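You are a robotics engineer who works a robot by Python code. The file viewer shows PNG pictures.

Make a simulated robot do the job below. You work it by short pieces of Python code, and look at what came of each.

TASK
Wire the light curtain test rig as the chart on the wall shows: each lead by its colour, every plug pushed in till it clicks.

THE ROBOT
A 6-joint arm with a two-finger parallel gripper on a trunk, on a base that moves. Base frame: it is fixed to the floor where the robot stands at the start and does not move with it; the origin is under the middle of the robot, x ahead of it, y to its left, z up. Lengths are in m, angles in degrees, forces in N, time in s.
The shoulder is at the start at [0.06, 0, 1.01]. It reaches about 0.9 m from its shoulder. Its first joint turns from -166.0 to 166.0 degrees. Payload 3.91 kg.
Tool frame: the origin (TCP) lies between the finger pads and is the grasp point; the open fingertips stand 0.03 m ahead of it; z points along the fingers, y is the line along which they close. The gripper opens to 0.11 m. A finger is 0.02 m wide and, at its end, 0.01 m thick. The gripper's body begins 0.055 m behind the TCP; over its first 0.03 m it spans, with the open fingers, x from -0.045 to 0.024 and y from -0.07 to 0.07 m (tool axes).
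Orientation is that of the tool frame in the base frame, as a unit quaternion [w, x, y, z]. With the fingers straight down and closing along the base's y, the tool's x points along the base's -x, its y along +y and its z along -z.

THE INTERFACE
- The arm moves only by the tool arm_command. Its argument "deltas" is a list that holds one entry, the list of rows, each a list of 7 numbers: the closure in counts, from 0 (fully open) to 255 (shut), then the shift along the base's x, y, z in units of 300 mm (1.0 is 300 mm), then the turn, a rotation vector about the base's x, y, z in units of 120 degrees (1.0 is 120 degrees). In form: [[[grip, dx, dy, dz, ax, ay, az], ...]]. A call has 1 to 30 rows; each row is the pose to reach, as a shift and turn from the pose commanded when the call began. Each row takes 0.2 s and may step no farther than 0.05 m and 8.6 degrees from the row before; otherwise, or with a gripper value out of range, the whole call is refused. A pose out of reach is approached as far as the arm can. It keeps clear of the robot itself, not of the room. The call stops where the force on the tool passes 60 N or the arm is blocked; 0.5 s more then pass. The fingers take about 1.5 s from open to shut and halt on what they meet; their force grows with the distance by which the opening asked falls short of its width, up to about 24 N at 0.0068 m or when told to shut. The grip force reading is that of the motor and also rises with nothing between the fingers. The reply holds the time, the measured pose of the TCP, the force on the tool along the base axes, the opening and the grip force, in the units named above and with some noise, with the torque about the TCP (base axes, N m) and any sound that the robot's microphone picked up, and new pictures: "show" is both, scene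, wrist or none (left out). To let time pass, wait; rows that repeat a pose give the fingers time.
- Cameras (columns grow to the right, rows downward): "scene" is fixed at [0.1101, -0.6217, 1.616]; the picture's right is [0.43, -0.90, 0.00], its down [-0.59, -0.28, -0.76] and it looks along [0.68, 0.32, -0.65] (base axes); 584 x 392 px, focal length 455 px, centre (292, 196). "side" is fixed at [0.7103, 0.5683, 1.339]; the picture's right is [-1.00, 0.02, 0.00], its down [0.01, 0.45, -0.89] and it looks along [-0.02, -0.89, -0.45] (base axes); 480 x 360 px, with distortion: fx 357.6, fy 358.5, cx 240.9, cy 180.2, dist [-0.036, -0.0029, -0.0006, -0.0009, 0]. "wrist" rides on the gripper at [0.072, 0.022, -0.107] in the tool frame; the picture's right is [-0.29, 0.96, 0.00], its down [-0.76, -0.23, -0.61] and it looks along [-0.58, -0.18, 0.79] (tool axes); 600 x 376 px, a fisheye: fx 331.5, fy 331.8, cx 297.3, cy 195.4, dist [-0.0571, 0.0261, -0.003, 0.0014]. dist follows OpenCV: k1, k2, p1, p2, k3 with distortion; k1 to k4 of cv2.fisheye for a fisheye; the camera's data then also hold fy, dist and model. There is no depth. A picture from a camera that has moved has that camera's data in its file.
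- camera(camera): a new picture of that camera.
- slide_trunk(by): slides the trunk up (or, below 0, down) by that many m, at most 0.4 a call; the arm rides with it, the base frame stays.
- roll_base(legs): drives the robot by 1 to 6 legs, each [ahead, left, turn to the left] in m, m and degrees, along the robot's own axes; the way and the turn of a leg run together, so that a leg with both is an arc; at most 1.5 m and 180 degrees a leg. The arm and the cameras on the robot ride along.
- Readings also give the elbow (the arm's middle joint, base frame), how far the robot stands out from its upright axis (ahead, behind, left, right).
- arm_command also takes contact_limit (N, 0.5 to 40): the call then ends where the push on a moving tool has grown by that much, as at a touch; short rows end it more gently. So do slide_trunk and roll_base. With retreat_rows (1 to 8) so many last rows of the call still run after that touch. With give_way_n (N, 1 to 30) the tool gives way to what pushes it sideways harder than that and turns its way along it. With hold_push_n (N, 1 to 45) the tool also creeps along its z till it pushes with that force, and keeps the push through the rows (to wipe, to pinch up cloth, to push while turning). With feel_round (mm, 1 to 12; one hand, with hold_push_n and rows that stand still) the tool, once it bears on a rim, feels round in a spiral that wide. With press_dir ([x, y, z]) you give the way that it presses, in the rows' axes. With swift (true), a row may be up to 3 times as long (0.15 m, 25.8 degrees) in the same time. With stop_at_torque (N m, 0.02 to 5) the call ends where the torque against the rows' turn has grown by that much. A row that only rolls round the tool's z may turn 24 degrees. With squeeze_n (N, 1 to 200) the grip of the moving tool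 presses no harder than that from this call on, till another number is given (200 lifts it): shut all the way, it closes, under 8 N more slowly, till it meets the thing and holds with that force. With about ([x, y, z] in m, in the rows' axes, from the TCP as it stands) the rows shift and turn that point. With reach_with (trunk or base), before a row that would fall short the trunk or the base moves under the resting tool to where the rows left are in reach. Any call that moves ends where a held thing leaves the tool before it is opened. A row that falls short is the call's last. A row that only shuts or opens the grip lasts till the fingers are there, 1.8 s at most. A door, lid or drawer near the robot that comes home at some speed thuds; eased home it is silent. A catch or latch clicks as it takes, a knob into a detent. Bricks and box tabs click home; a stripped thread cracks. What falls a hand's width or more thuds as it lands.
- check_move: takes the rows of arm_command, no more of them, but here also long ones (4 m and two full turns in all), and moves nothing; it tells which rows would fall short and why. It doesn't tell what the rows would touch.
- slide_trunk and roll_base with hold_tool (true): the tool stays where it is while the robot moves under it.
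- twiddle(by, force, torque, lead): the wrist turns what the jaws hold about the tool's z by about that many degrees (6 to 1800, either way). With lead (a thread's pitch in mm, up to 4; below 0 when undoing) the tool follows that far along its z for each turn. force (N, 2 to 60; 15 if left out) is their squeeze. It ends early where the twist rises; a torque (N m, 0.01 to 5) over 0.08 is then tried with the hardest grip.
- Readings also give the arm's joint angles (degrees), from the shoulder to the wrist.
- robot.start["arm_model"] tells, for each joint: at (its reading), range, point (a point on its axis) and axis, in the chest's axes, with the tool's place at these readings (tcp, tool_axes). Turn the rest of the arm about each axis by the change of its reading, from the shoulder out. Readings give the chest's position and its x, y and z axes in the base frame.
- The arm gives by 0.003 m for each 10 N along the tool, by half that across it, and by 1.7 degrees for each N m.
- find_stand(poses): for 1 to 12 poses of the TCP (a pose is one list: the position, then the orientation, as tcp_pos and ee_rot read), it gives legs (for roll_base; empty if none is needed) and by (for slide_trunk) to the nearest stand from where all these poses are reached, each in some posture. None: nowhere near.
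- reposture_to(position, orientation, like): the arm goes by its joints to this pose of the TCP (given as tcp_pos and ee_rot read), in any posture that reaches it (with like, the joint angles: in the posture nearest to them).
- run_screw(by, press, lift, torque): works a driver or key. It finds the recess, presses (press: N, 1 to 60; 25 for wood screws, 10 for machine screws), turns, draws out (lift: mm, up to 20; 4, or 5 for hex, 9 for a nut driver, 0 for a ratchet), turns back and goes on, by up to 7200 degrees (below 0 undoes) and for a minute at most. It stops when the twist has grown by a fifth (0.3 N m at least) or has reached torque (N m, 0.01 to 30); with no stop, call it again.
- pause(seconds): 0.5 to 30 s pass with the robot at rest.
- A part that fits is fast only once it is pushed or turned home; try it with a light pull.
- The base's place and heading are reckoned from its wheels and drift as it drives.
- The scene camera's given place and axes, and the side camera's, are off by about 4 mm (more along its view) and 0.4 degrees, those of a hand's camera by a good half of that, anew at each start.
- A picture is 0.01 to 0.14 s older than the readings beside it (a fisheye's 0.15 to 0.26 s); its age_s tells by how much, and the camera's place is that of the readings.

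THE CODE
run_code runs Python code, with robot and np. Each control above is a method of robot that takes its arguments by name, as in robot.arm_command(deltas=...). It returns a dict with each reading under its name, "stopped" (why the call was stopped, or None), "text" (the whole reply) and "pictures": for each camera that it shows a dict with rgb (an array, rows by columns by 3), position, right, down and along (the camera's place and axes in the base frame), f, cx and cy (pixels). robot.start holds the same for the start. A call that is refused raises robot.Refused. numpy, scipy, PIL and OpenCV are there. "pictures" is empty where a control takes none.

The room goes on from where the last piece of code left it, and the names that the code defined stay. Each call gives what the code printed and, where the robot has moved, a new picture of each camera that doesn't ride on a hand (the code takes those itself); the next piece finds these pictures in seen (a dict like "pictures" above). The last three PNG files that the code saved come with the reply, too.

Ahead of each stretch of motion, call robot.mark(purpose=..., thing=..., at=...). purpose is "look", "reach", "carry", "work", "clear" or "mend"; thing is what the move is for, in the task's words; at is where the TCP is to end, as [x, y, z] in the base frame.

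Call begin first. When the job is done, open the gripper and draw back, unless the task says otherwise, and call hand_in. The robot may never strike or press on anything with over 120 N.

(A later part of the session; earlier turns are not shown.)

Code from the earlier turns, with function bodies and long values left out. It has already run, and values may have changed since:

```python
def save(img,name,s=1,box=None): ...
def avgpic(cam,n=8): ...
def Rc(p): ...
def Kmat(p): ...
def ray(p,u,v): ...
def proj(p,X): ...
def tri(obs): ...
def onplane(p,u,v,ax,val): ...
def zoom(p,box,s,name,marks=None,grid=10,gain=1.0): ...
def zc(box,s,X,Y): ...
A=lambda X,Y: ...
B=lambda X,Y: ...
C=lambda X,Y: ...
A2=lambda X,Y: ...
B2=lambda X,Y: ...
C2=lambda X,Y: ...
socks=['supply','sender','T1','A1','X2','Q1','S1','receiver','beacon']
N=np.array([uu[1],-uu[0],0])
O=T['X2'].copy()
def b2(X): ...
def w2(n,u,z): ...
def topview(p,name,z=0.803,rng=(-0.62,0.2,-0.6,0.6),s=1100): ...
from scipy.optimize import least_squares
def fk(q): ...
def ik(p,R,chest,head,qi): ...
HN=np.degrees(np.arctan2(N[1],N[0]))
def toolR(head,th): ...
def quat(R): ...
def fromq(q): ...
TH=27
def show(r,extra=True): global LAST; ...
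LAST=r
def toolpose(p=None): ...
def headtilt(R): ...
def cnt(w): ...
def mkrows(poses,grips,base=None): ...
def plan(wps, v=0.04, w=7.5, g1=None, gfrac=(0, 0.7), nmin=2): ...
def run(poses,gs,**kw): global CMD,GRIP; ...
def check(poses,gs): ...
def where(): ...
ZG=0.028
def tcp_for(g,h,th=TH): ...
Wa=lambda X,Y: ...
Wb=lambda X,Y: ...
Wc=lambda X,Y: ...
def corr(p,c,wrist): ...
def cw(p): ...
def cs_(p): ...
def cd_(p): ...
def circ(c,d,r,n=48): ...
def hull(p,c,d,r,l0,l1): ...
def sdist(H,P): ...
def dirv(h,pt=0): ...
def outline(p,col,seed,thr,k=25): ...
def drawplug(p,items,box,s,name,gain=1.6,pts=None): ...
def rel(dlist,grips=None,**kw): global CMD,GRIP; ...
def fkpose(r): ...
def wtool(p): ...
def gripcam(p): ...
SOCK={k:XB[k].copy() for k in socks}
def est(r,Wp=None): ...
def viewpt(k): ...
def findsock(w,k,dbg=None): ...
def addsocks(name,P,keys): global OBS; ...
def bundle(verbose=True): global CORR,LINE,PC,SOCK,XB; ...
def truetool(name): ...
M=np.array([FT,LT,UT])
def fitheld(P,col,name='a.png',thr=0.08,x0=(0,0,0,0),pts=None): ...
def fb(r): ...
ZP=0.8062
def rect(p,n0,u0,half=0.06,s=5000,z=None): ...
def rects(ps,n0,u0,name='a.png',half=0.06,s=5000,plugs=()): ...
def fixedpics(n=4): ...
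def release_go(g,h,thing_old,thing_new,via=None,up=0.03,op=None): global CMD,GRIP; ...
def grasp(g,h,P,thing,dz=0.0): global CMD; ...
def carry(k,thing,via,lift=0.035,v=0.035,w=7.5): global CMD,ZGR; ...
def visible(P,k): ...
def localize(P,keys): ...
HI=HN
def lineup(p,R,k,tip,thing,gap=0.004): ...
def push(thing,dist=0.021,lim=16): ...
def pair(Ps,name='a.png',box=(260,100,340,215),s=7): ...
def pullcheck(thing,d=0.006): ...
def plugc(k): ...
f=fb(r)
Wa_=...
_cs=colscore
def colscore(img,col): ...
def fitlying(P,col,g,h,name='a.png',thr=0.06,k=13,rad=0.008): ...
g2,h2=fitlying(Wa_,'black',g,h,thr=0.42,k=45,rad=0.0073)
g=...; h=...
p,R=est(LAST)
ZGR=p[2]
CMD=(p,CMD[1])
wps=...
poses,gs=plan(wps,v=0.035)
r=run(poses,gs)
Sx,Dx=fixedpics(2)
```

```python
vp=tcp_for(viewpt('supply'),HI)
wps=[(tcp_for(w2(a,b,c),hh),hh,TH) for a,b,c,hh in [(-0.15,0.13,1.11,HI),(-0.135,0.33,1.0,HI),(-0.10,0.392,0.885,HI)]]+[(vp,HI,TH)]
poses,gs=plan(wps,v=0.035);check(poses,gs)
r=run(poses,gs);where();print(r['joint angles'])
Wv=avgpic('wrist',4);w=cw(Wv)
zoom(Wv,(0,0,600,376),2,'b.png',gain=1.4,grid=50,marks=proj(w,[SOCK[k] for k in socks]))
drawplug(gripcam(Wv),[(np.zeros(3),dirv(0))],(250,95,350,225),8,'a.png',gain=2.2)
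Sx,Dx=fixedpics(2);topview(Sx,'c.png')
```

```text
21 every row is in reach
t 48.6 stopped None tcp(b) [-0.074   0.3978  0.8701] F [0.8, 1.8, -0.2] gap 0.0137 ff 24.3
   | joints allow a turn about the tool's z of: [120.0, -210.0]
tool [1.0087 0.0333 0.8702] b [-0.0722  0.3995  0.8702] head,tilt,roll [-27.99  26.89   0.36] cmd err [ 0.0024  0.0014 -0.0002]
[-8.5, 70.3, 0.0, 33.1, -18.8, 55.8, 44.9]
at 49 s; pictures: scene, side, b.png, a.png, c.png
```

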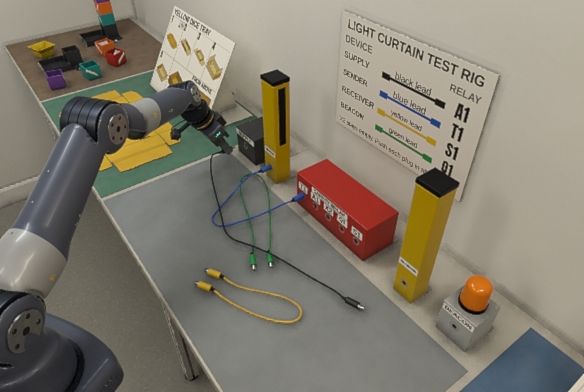

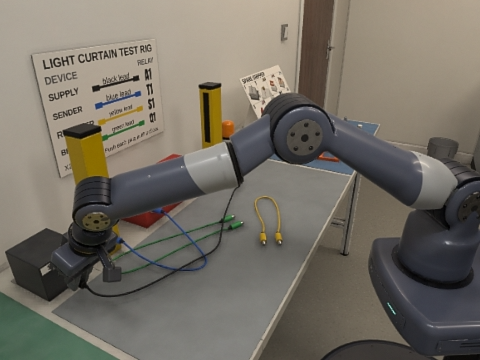

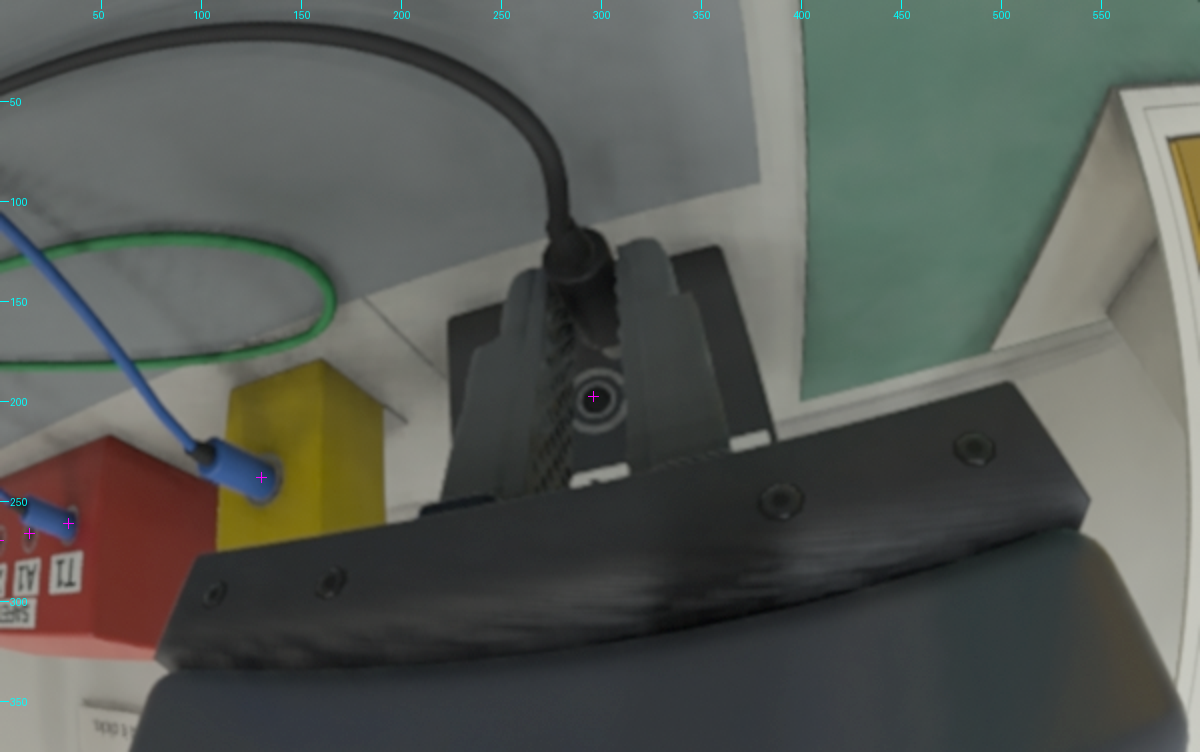

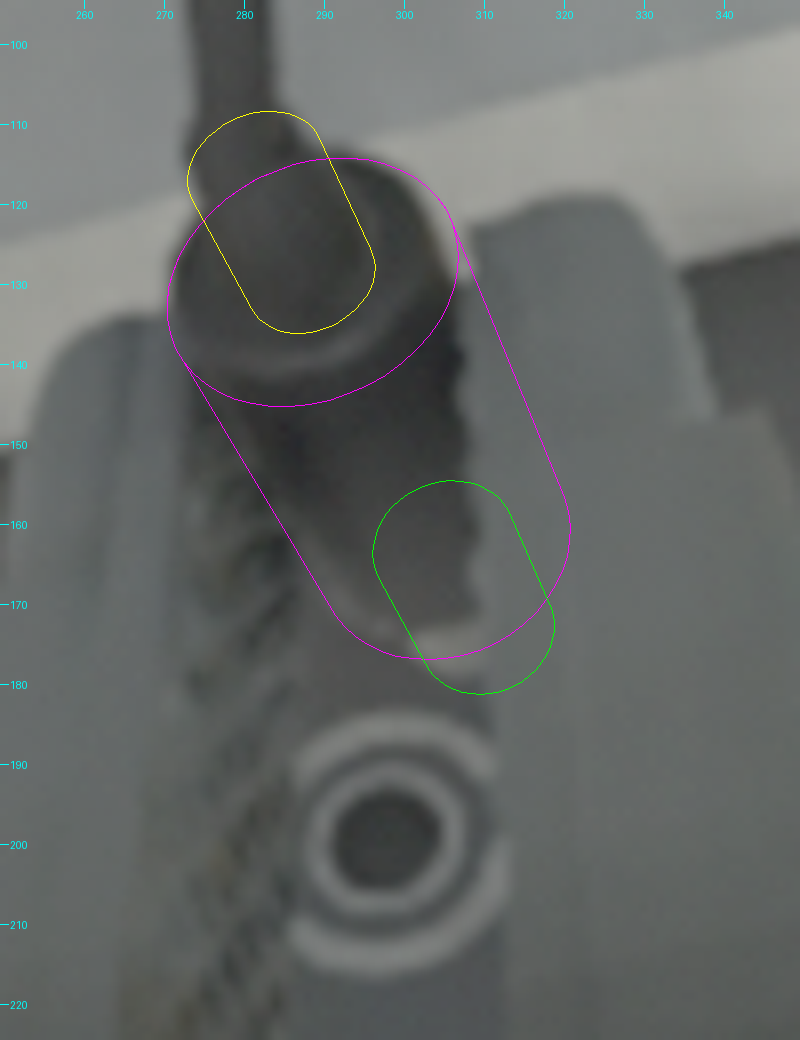

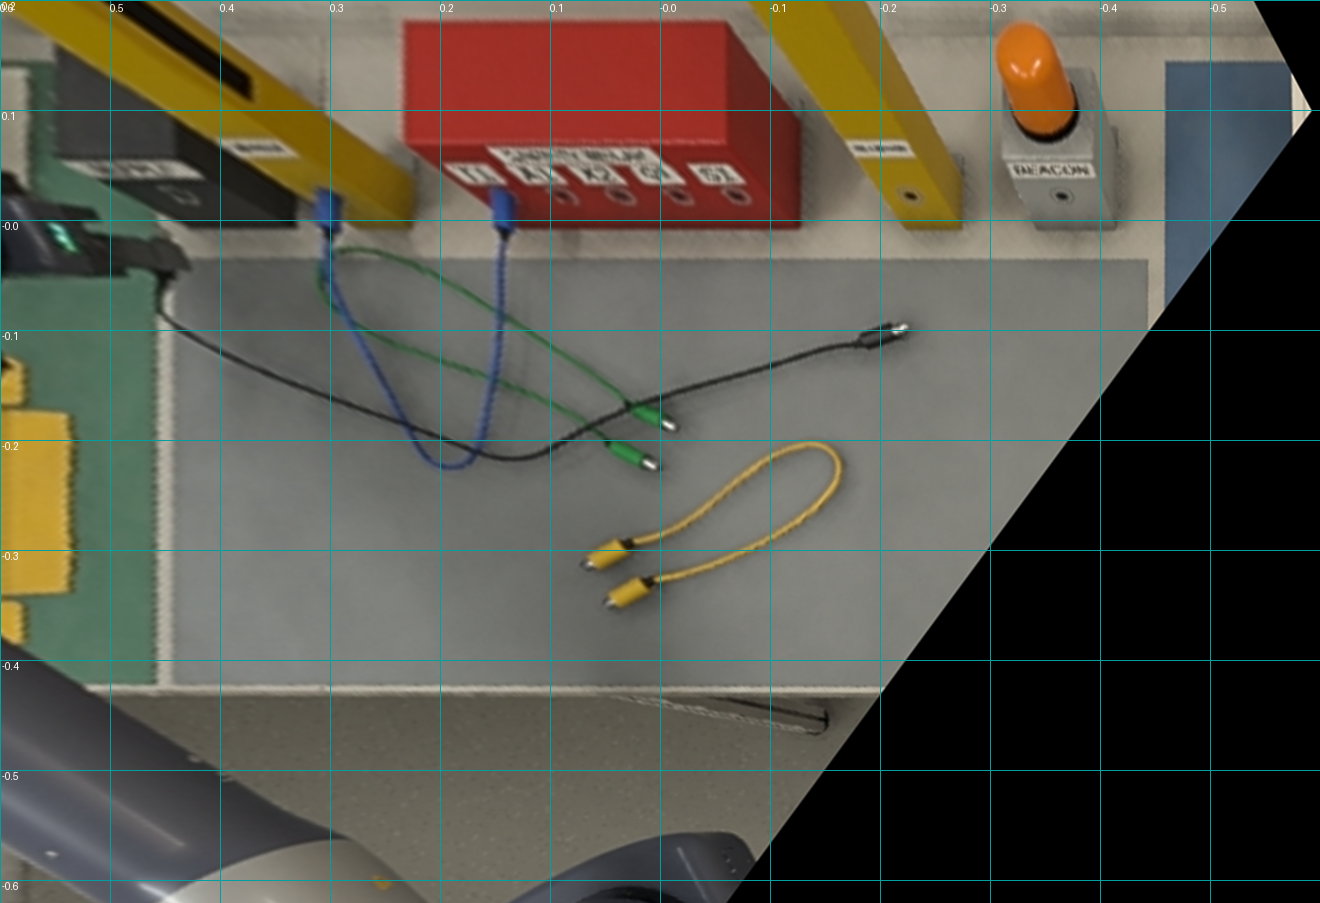

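```python
def insert(p,R,k,tip,thing,gap=0.005,over=0.0165,lim=18):
    sg=M@(R.T@(SOCK[k]-p)-[0,0,ZG]);print('socket in grip frame',sg,np.round(headtilt(R),2))
    d=R@(M.T@(sg-np.array(tip)))-gap*N;print('move',b2(O+d))
    dn=(d@N)*N;dl=d-dn
    robot.mark(purpose='work',thing=thing,at=list(p+d+(gap+0.012)*N))
    rows=[dn*a+dl*b for a,b in[(0.1,0.2),(0.25,0.48),(0.42,0.76),(0.62,0.95),(0.82,1),(1,1)]]
    rows+=[d+N*x for x in np.linspace(0.003,gap+over,7)]
    r=rel(rows,contact_limit=lim);where();print('force n,u,z',fb(r),r['torque']);return r
p,R=localize(Wv,['supply','A1'])
r=insert(p,R,'supply',[0.0265,0.0002,-0.0018],'black lead plug into the SUPPLY socket')
Wp=avgpic('wrist',4);pair([Wv,Wp])
```

```text
loc corr [-0.0007 -0.0008  0.    ] [-0.041   0.0419  0.1056] res [-0.1 -0.1  0.   0.1]
socket in grip frame [ 0.0541 -0.0144 -0.0006] [-27.97  26.82   0.26]
move [ 0.0227 -0.0144  0.001 ]
t 51.6 stopped None tcp(b) [-0.0339  0.3847  0.8694] F [-7.7, 5.3, 1.1] gap 0.0137 ff 24.6
   | joints allow a turn about the tool's z of: [130.0, -210.0]
tool [1.0363 0.0023 0.8688] b [-0.0332  0.3854  0.8688] head,tilt,roll [-27.91  26.5    0.04] cmd err [-0.0021  0.0041 -0.0027]
force n,u,z [-9.2934  1.0065  1.1   ] [0.12, 0.15, 0.07]
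at 52 s; pictures: scene, side, c.png, a.png
```

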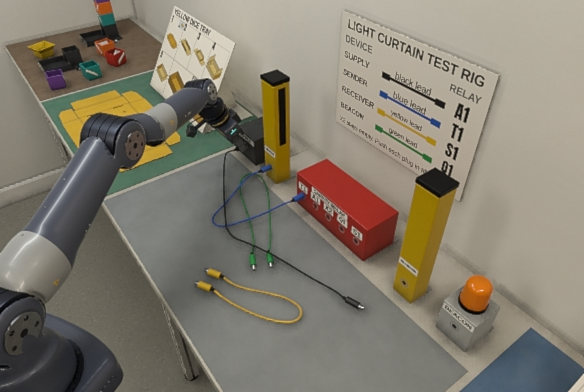

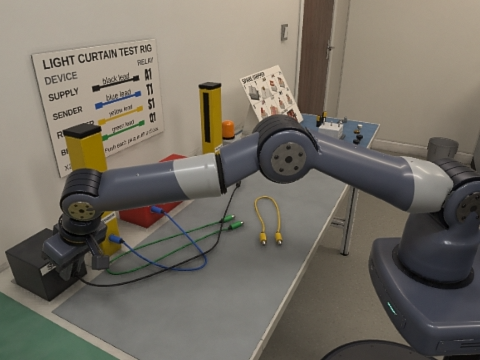

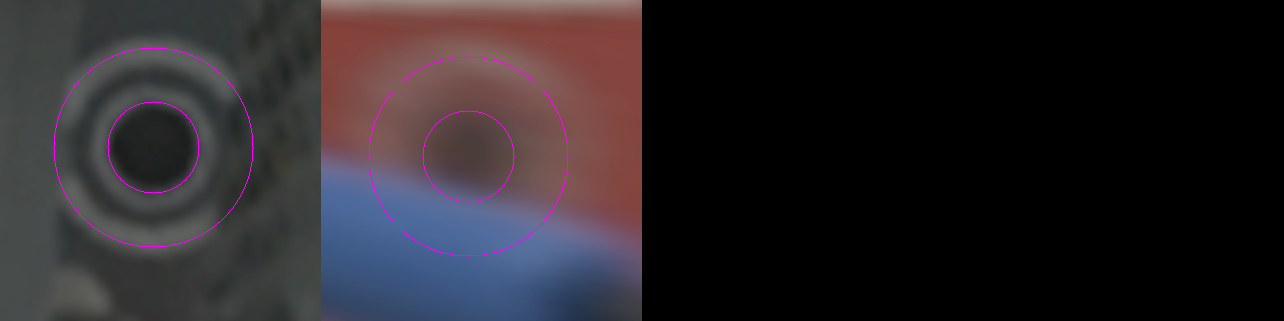

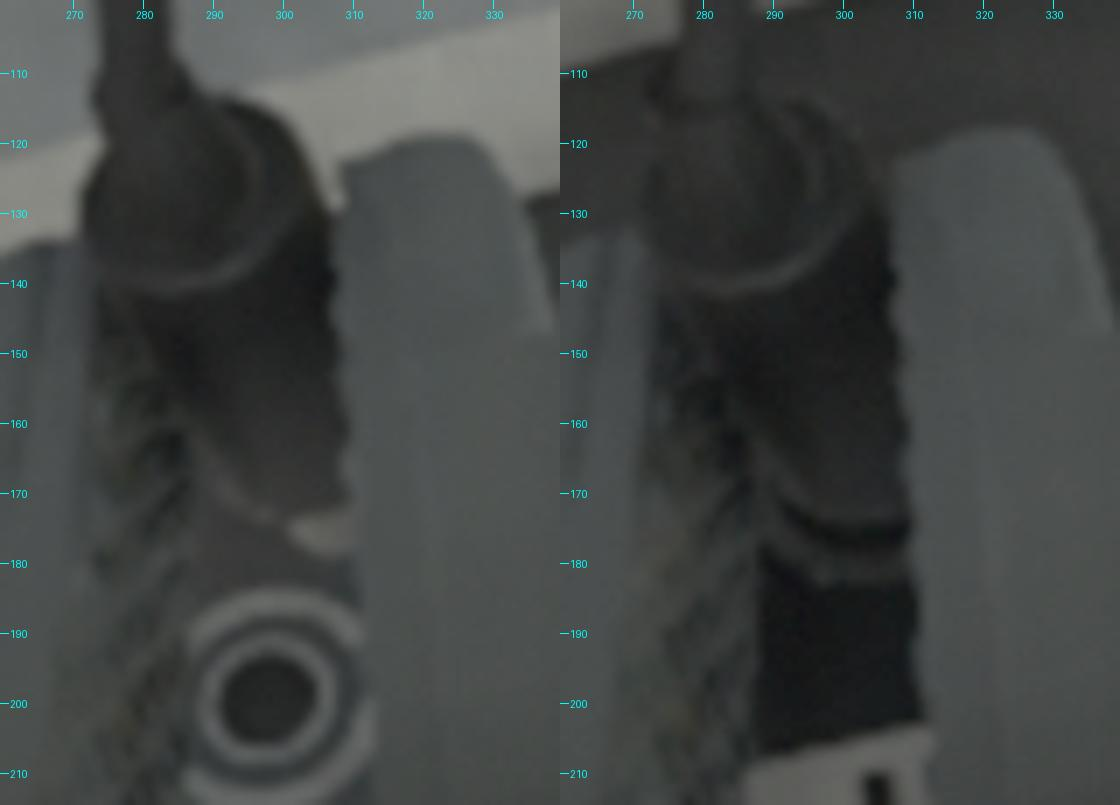

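```python
p,R=toolpose()
robot.mark(purpose='work',thing='black lead plug into the SUPPLY socket',at=list(p+0.0025*N))
r=rel([N*x for x in (0.0015,0.003,0.0045)],contact_limit=12);where();print(fb(r))
Wq=avgpic('wrist',4);pair([Wp,Wq])
```

```text
t 52.6 stopped None tcp(b) [-0.031   0.3846  0.8681] F [-14.4, 10.8, 1.0] gap 0.0137 ff 24.3
   | joints allow a turn about the tool's z of: [130.0, -210.0]
   | heard: snap
tool [1.0383 0.0012 0.8692] b [-0.031   0.3854  0.8692] head,tilt,roll [-27.95  26.13   0.03] cmd err [-0.0041  0.0051 -0.0023]
[-17.8018   2.664    1.    ]
at 53 s; pictures: scene, side, a.png
```

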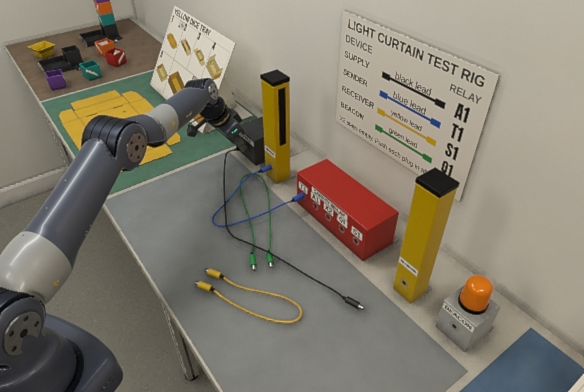

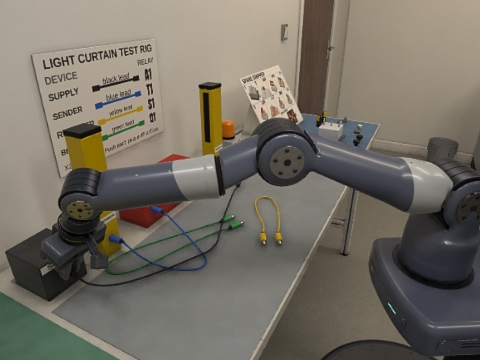

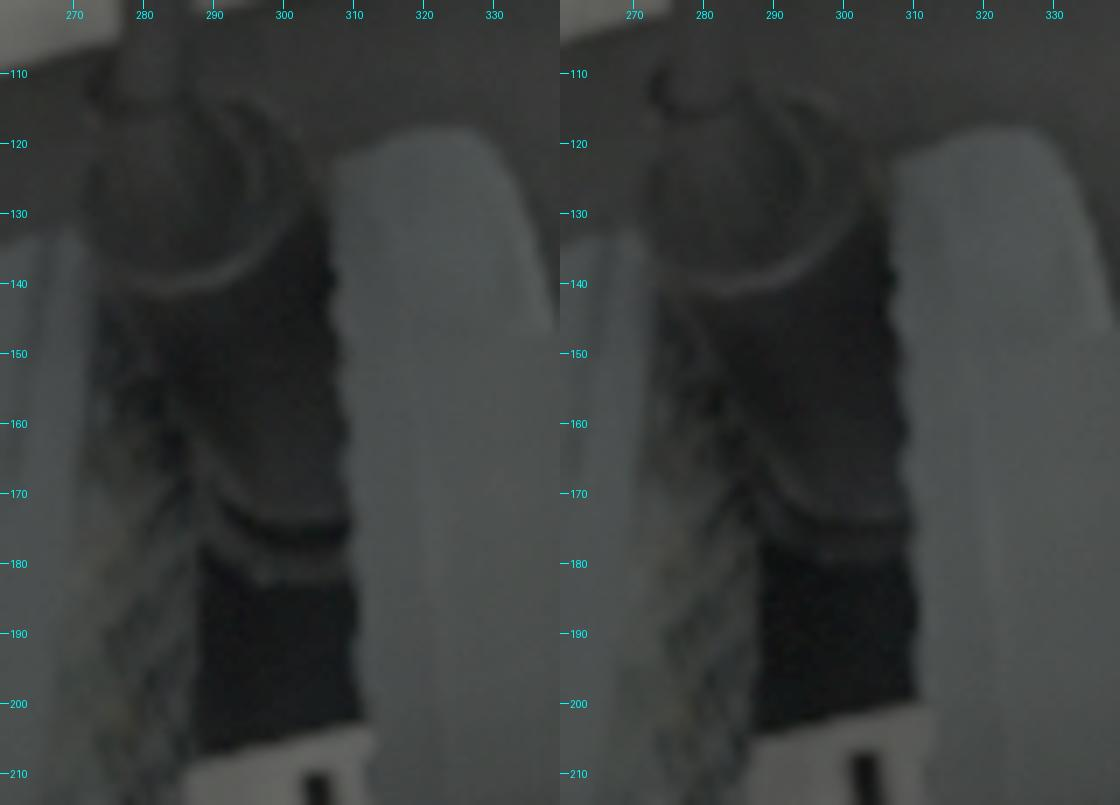

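```python
def pullcheck(thing,d=0.006):
    p,R=toolpose();n0=b2(est(LAST)[0])[0]
    robot.mark(purpose='work',thing=thing,at=list(p-0.001*N))
    r=rel([-d*0.6*N]+[-d*N]*3);f=fb(r);print('force n,u,z',f)
    for i in range(2):
        if f[0]>=2.2: break
        e=min(0.002,(3.3-f[0])/3300)
        r=rel([-e*N]*3);f=fb(r);print('force n,u,z',f)
    dn=b2(est(r)[0])[0]-n0;print('tool came back',round(dn,4));return f[0]>2 and dn>-0.0025
ok=pullcheck('black lead plug in the SUPPLY socket, light pull',0.0056);print(ok)
Wq2=avgpic('wrist',3);pair([Wq,Wq2])
Sx,Dx=fixedpics()
g=w2(-0.104,-0.197,ZP);h=HN-76
rects([Sx],-0.10,-0.2,'b.png',plugs=[(g,h)],s=8000)
```

```text
t 53.5 stopped None tcp(b) [-0.0313  0.3844  0.8678] F [-0.5, 4.7, 0.0] gap 0.0137 ff 24.1
   | mean force: [-0.94, 5.72, -0.4]
   | joints allow a turn about the tool's z of: [130.0, -210.0]
force n,u,z [-3.5441  4.5871 -0.4   ]
t 54.2 stopped None tcp(b) [-0.0313  0.3844  0.8678] F [2.0, 3.1, -2.5] gap 0.0137 ff 23.8
   | mean force: [1.46, 3.06, -1.9]
   | joints allow a turn about the tool's z of: [130.0, -210.0]
force n,u,z [-0.1687  3.3863 -1.9   ]
t 54.9 stopped None tcp(b) [-0.0314  0.3844  0.8676] F [6.0, 1.0, -3.2] gap 0.0137 ff 23.5
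   | mean force: [5.73, 1.43, -2.46]
   | joints allow a turn about the tool's z of: [130.0, -210.0]
force n,u,z [ 4.3631  3.9801 -2.46  ]
tool came back -0.0002
True
at 55 s; pictures: scene, side, a.png, b.png
```

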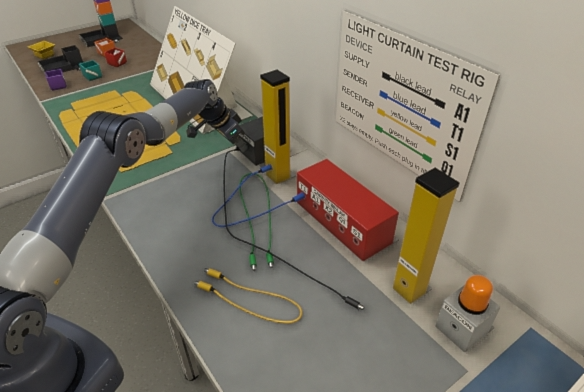

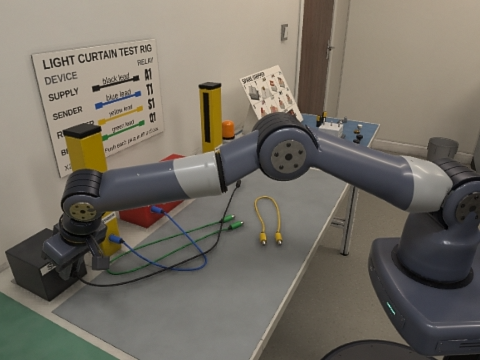

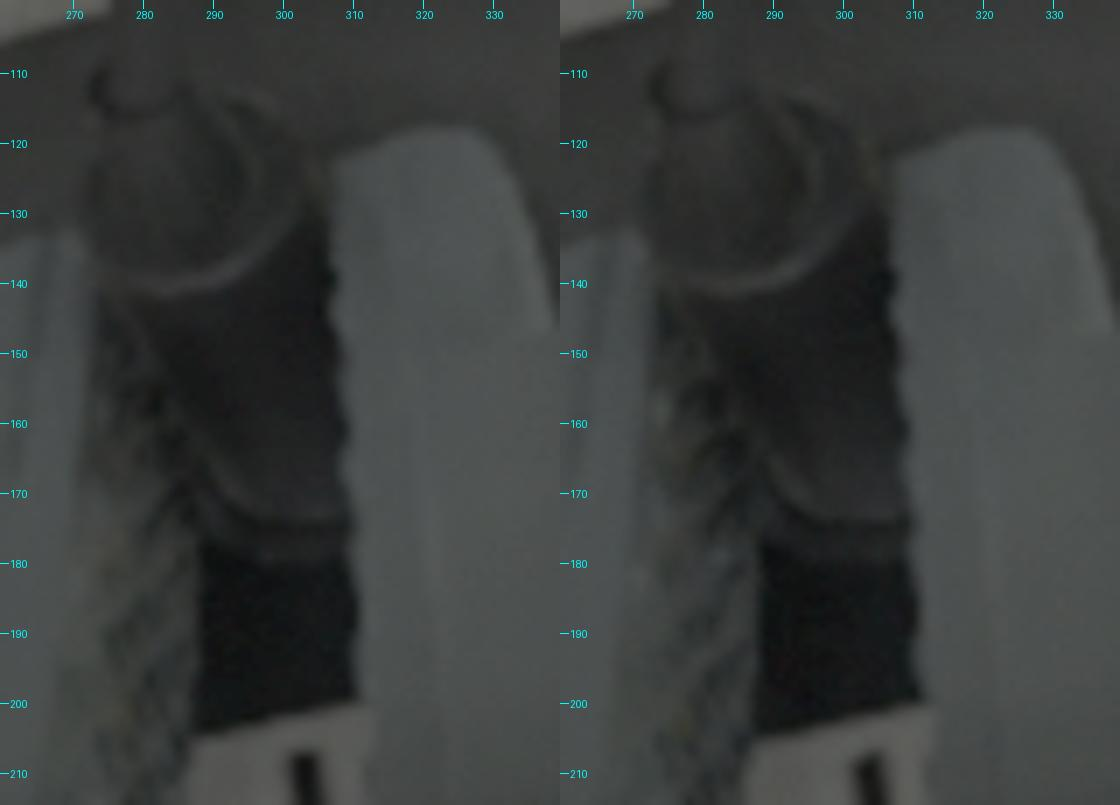

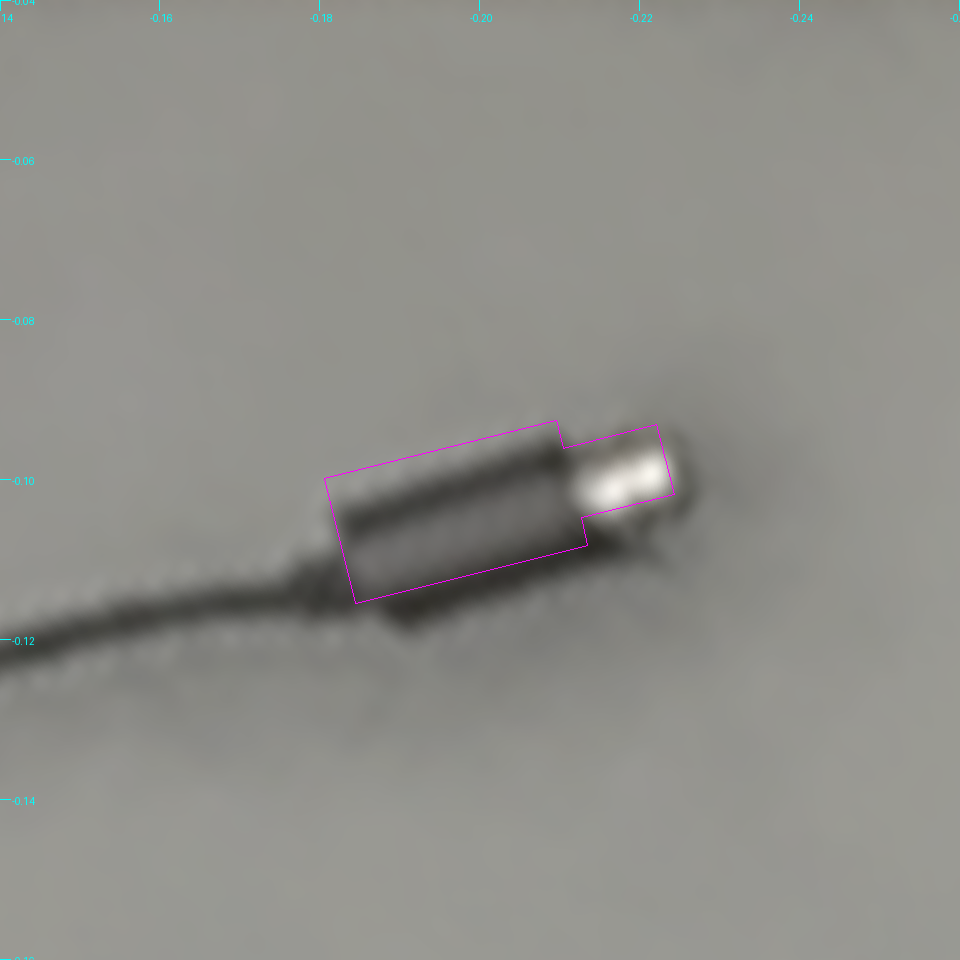

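```python
g=w2(-0.1065,-0.1992,ZP);h=HN-71.5
r=release_go(g,h,'black lead plug in the SUPPLY socket','black lead, second plug',via=[(tcp_for(w2(-0.10,0.30,0.895),HI-8),HI-8,TH),(tcp_for(w2(-0.115,-0.10,0.885),HI-60),HI-60,TH)])
Wa_=avgpic('wrist',4)
g2,h2=fitlying(Wa_,'black',g,h,thr=0.42,k=45,rad=0.0073)
```

```text
t 55.9 stopped None tcp(b) [-0.0314  0.3845  0.8677] F [1.7, 0.4, 0.4] gap 0.0308 ff 0.0
   | mean force: [-0.05, 0.27, 0.13]
   | joints allow a turn about the tool's z of: [130.0, -210.0]
19 every row is in reach
t 60.2 stopped None tcp(b) [-0.11   -0.1904  0.8607] F [0.4, -0.7, -0.5] gap 0.0308 ff 0.0
   | joints allow a turn about the tool's z of: [90.0, -250.0]
tool [ 0.695  -0.4656  0.8607] b [-0.1113 -0.1885  0.8607] head,tilt,roll [-100.07   26.65   -0.24] cmd err [-0.0013 -0.0008 -0.0004]
plug [-0.1064 -0.1925  0.8062] head -90.5 res 2.15 moved [0.0001 0.0067 0.    ]
at 60 s; pictures: scene, side, a.png
```

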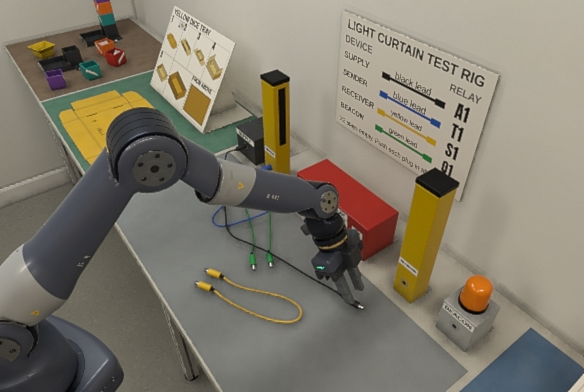

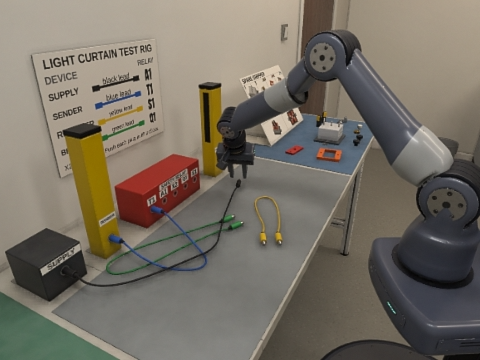

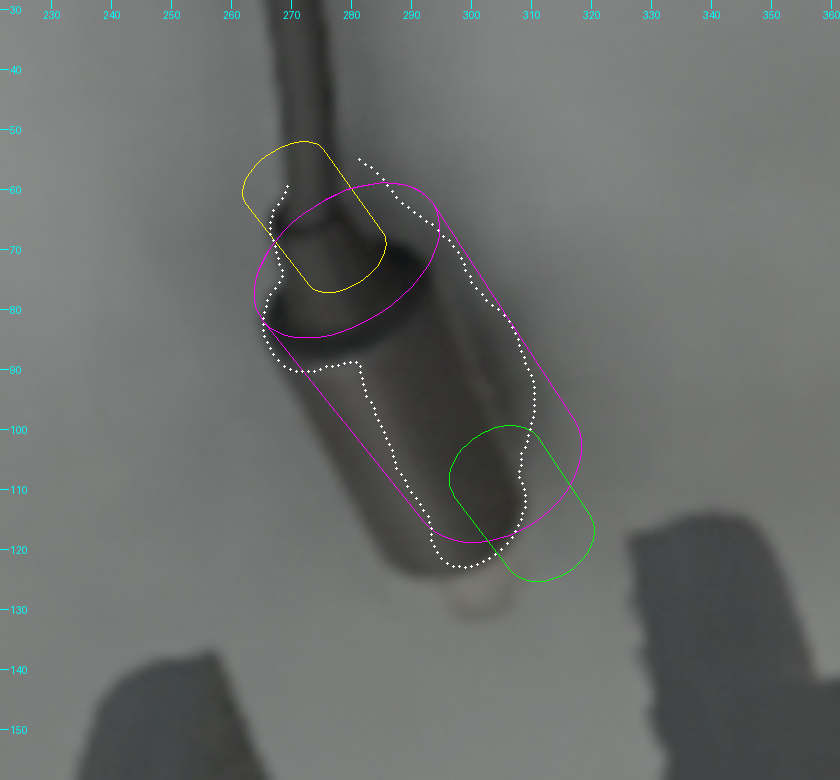

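```python
def fitpts(P,Pn,g,h,name='a.png',rad=0.0073):
    w=cw(P);Pn=np.array(Pn)
    def f(x): return sdist(hull(w,np.r_[x[:2],ZP],dirv(x[2]),rad,-0.0142,0.0142),Pn)
    x=least_squares(f,[g[0],g[1],h],x_scale=[.001,.001,1],jac=lambda x:np.array([(f(x+e)-f(x-e))/(2*e.sum()) for e in np.diag([2e-4,2e-4,.3])]).T).x
    c=np.r_[x[:2],ZP];uv=proj(w,c).astype(int)
    drawplug(w,[(c,dirv(x[2]))],(max(0,uv[0]-70),max(0,uv[1]-60),uv[0]+70,uv[1]+70),6,name,pts=Pn)
    print('plug',b2(c),'head',round(x[2],1),'res',np.abs(f(x)).max().round(2),'moved',b2(c)-b2(g));return c,x[2]
g2,h2=fitpts(Wa_,[zc((222,29),6,*q) for q in [(263,322),(300,400),(340,478),(385,560),(430,579),(480,569),(520,532),(526,490),(433,272),(410,248)]],g,h)
```

```text
plug [-0.1081 -0.1981  0.8062] head -98.8 res 0.64 moved [-0.0016  0.0011  0.    ]
at 60 s; pictures: a.png
```

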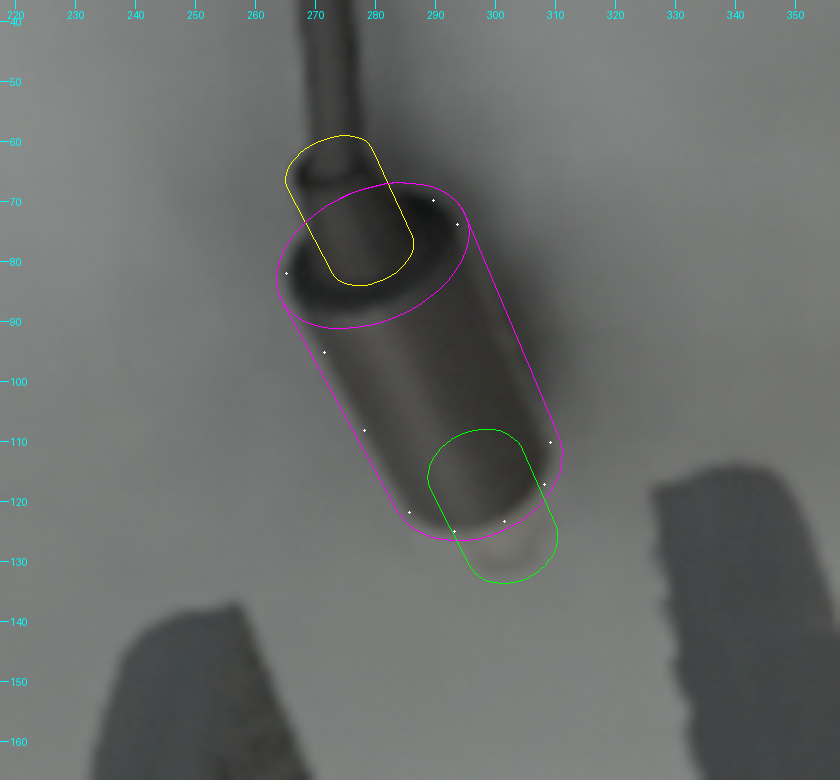

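```python
g,h=g2,h2
r=grasp(g,h,Wa_,'black lead, second plug',dz=0.0003)
Wb_=avgpic('wrist',4)
if 0.0125<r['finger_gap']<0.015:
    r=carry('A1','black lead plug to socket A1',[(-0.14,-0.12,0.94,h+20),(-0.195,0.05,1.0,HI-18),(-0.165,0.09,0.94,HI),(-0.10,0.067,0.875,HI)])
    Wv=avgpic('wrist',4);w=cw(Wv);print(ZGR)
    zoom(Wv,(0,0,600,376),2,'b.png',gain=1.4,grid=50,marks=proj(w,[SOCK[k] for k in socks]))
    pair([Wb_,Wv])
    Sx,Dx=fixedpics(2);topview(Dx,'c.png')
```

```text
t 62.1 stopped None tcp(b) [-0.1122 -0.1886  0.833 ] F [0.3, 0.0, -0.5] gap 0.0137 ff 24.0
   | mean force: [0.29, -0.02, -0.06]
   | joints allow a turn about the tool's z of: [90.0, -250.0]
tool [ 0.6936 -0.4638  0.8352] b [-0.1134 -0.1875  0.8352] head,tilt,roll [-99.03  26.72  -0.58] cmd err [-0.0016 -0.0008  0.0037]
20 every row is in reach
t 66.6 stopped None tcp(b) [-0.0737  0.0657  0.8679] F [0.9, 0.2, -0.1] gap 0.0137 ff 24.8
   | joints allow a turn about the tool's z of: [160.0, -180.0]
tool [ 0.848  -0.259   0.8678] b [-0.0748  0.066   0.8678] head,tilt,roll [-28.76  26.57  -0.24] cmd err [-0.0011 -0.0001 -0.0027]
0.8340858962709201
at 67 s; pictures: scene, side, b.png, a.png, c.png
```

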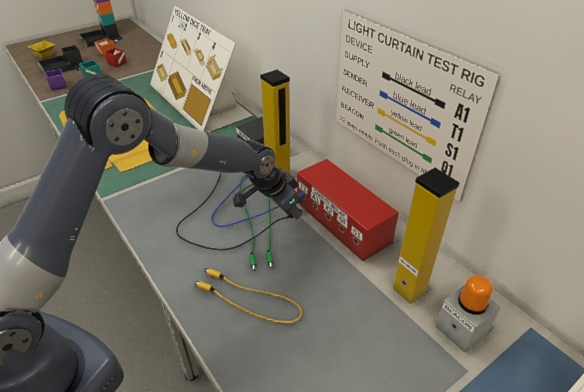

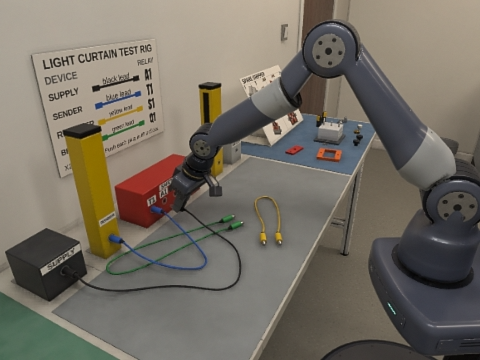

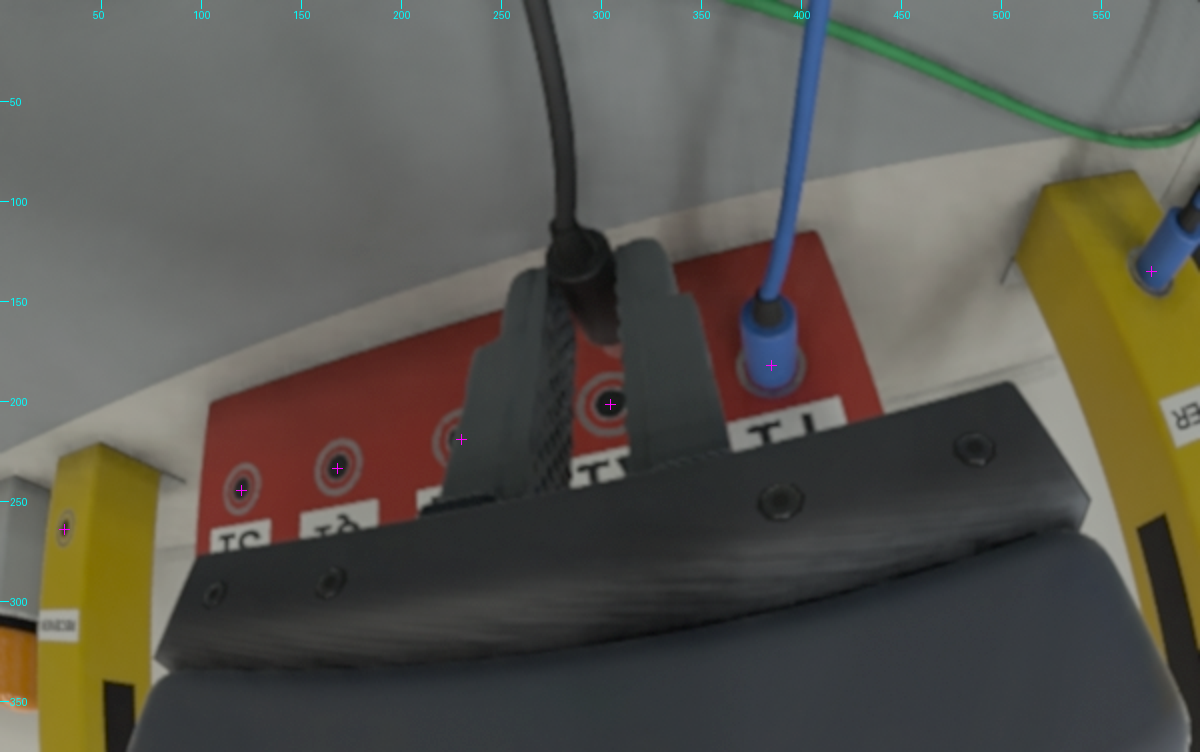

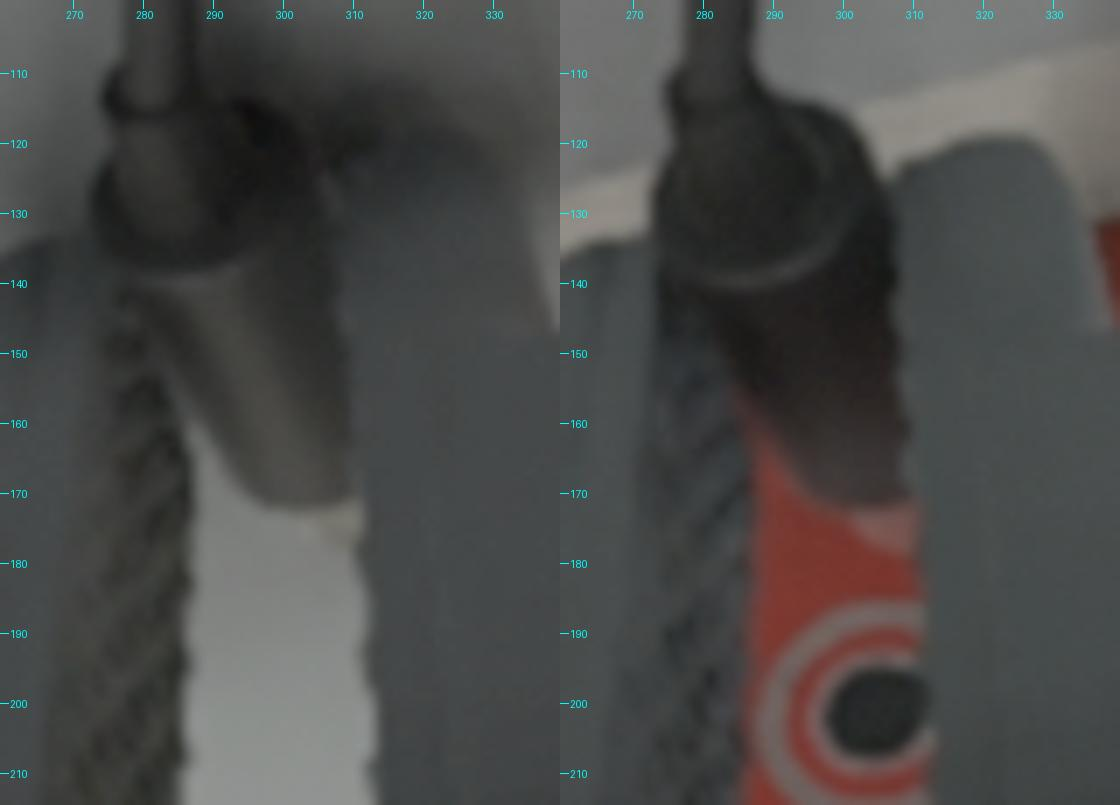

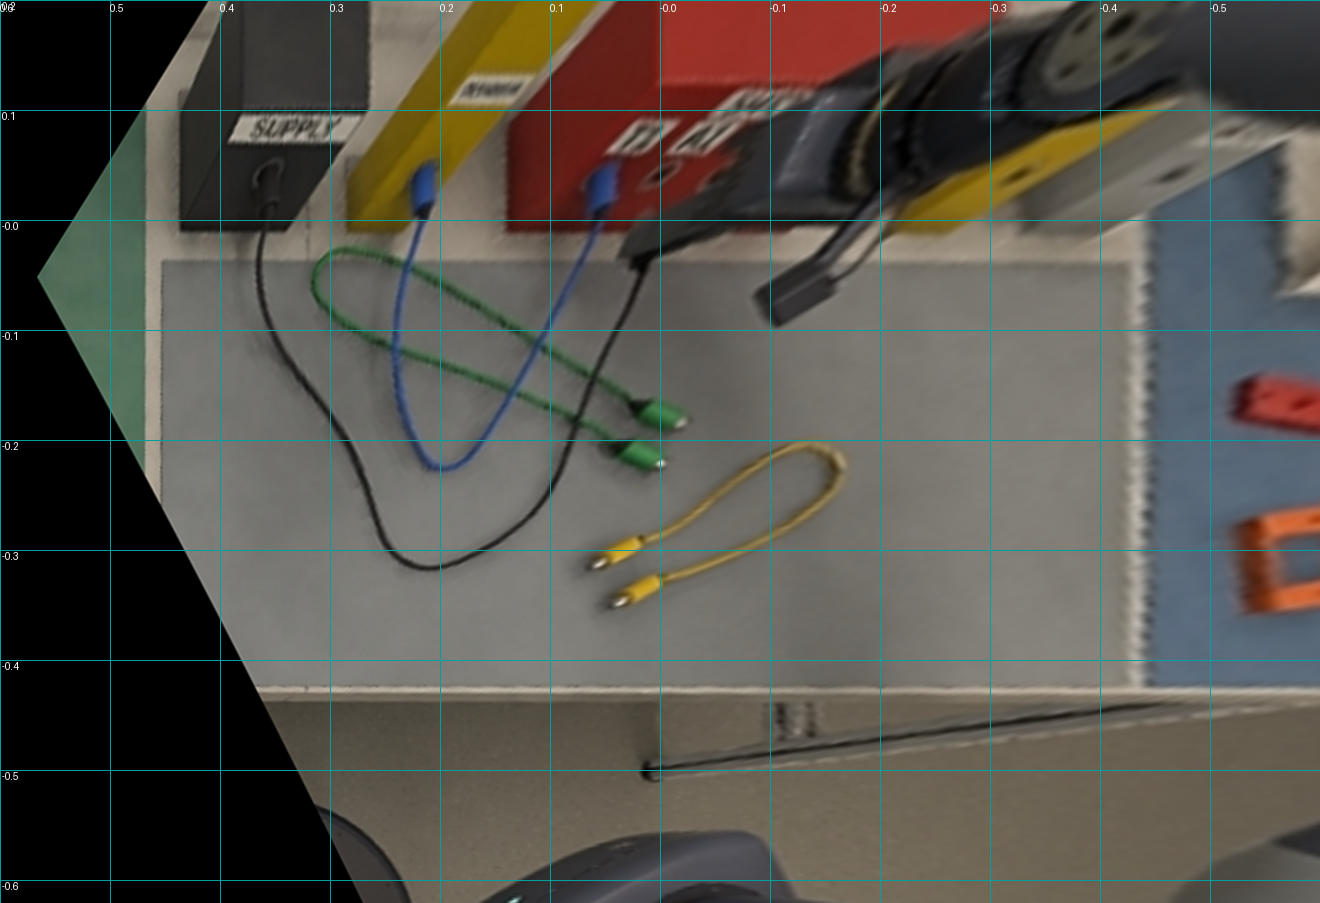

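```python
gc=gripcam(Wv)
for q in [(0,0,0),(0.001,0,0),(0,0,0.001)]:
    print(q,proj(gc,np.array(q)+[-0.0145,0.0*0-0.0070,0.001]),proj(gc,np.array(q)+[-0.0145,0,0.007]),proj(gc,np.array(q)+[0.0145,0,0.007]))
HELD={'black2':Wv}
p,R=localize(Wv,['A1','Q1','S1','receiver'])
r=insert(p,R,'A1',[0.0275,0.0,-0.0028],'black lead plug into socket A1',over=0.019,lim=20)
Wp=avgpic('wrist',4);pair([Wv,Wp])
```

```text
(0, 0, 0) [272.8801 135.561 ] [290.3966 142.5739] [307.0146 174.638 ]
(0.001, 0, 0) [273.6274 136.8388] [291.0676 143.8616] [307.4961 175.5725]
(0, 0, 0.001) [273.1001 137.4274] [290.6983 144.5398] [307.3228 176.4206]
loc corr [ 0.0001  0.0002 -0.0004] [0.0378 0.0061 0.075 ] res [ 0.1 -0.1 -0.1  0.   0.   0.   0.   0.1]
socket in grip frame [ 0.0563 -0.0109  0.0006] [-28.74  26.59  -0.32]
move [ 0.0238 -0.011   0.0033]
t 69.4 stopped None tcp(b) [-0.0338  0.0558  0.8714] F [-15.5, 5.9, 1.3] gap 0.0137 ff 24.5
   | joints allow a turn about the tool's z of: [160.0, -180.0]
   | heard: snap
tool [ 0.8801 -0.2862  0.8728] b [-0.0336  0.0573  0.8728] head,tilt,roll [-28.76  25.75  -0.48] cmd err [-0.0058  0.0051 -0.0008]
force n,u,z [-16.4423  -2.1704   1.3   ] [0.09, 0.29, -0.06]
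at 69 s; pictures: scene, side, c.png, a.png
```

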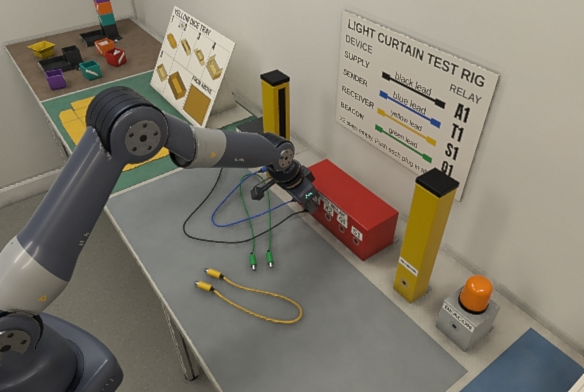

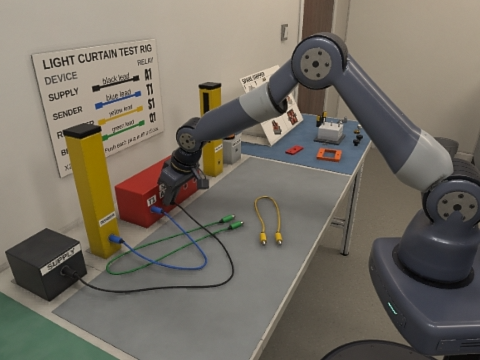

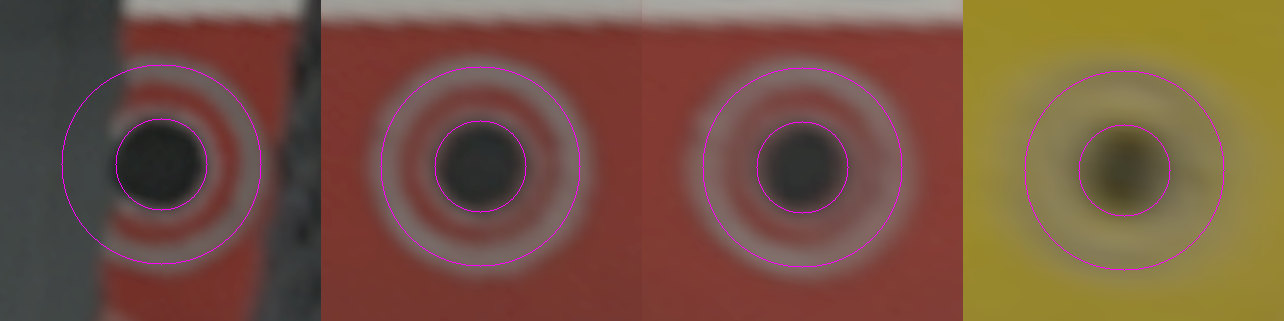

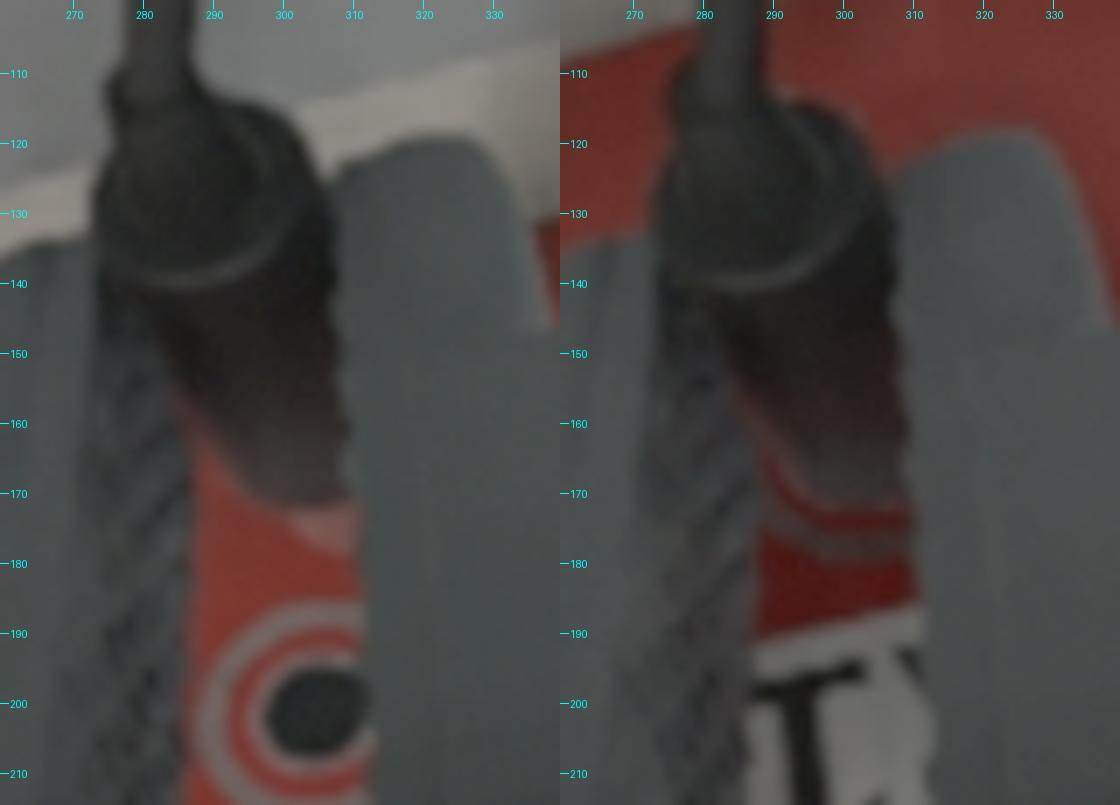

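```python
ok=pullcheck('black lead plug in socket A1, light pull',(16.4+3.3)/2550);print(ok)
Wq2=avgpic('wrist',3);pair([Wp,Wq2])
Sx,Dx=fixedpics()
rects([Sx,Dx],-0.32,0.035,'b.png',plugs=[plugc('yel_near'),plugc('yel_far')])
print(plugc('yel_near'),b2(plugc('yel_near')[0]))
```

```text
t 70.3 stopped None tcp(b) [-0.0342  0.0558  0.871 ] F [-1.9, -1.3, -3.5] gap 0.0137 ff 24.1
   | mean force: [-1.99, -1.06, -2.79]
   | joints allow a turn about the tool's z of: [160.0, -180.0]
force n,u,z [-1.2477 -1.878  -2.79  ]
t 71.0 stopped None tcp(b) [-0.0342  0.0557  0.871 ] F [2.4, -4.6, -3.7] gap 0.0137 ff 23.7
   | mean force: [-0.2, -2.63, -3.8]
   | joints allow a turn about the tool's z of: [160.0, -180.0]
force n,u,z [ 1.0732 -2.4094 -3.8   ]
t 71.7 stopped None tcp(b) [-0.0343  0.0557  0.8709] F [3.0, -3.8, -3.8] gap 0.0137 ff 24.0
   | mean force: [1.99, -3.49, -3.65]
   | joints allow a turn about the tool's z of: [160.0, -180.0]
force n,u,z [ 3.4089 -2.1259 -3.65  ]
tool came back -0.0011
True
(array([ 0.596 , -0.1702,  0.8062]), np.float64(89.15840120316341)) [-0.3387  0.0244  0.8062]
at 72 s; pictures: scene, side, a.png, b.png
```

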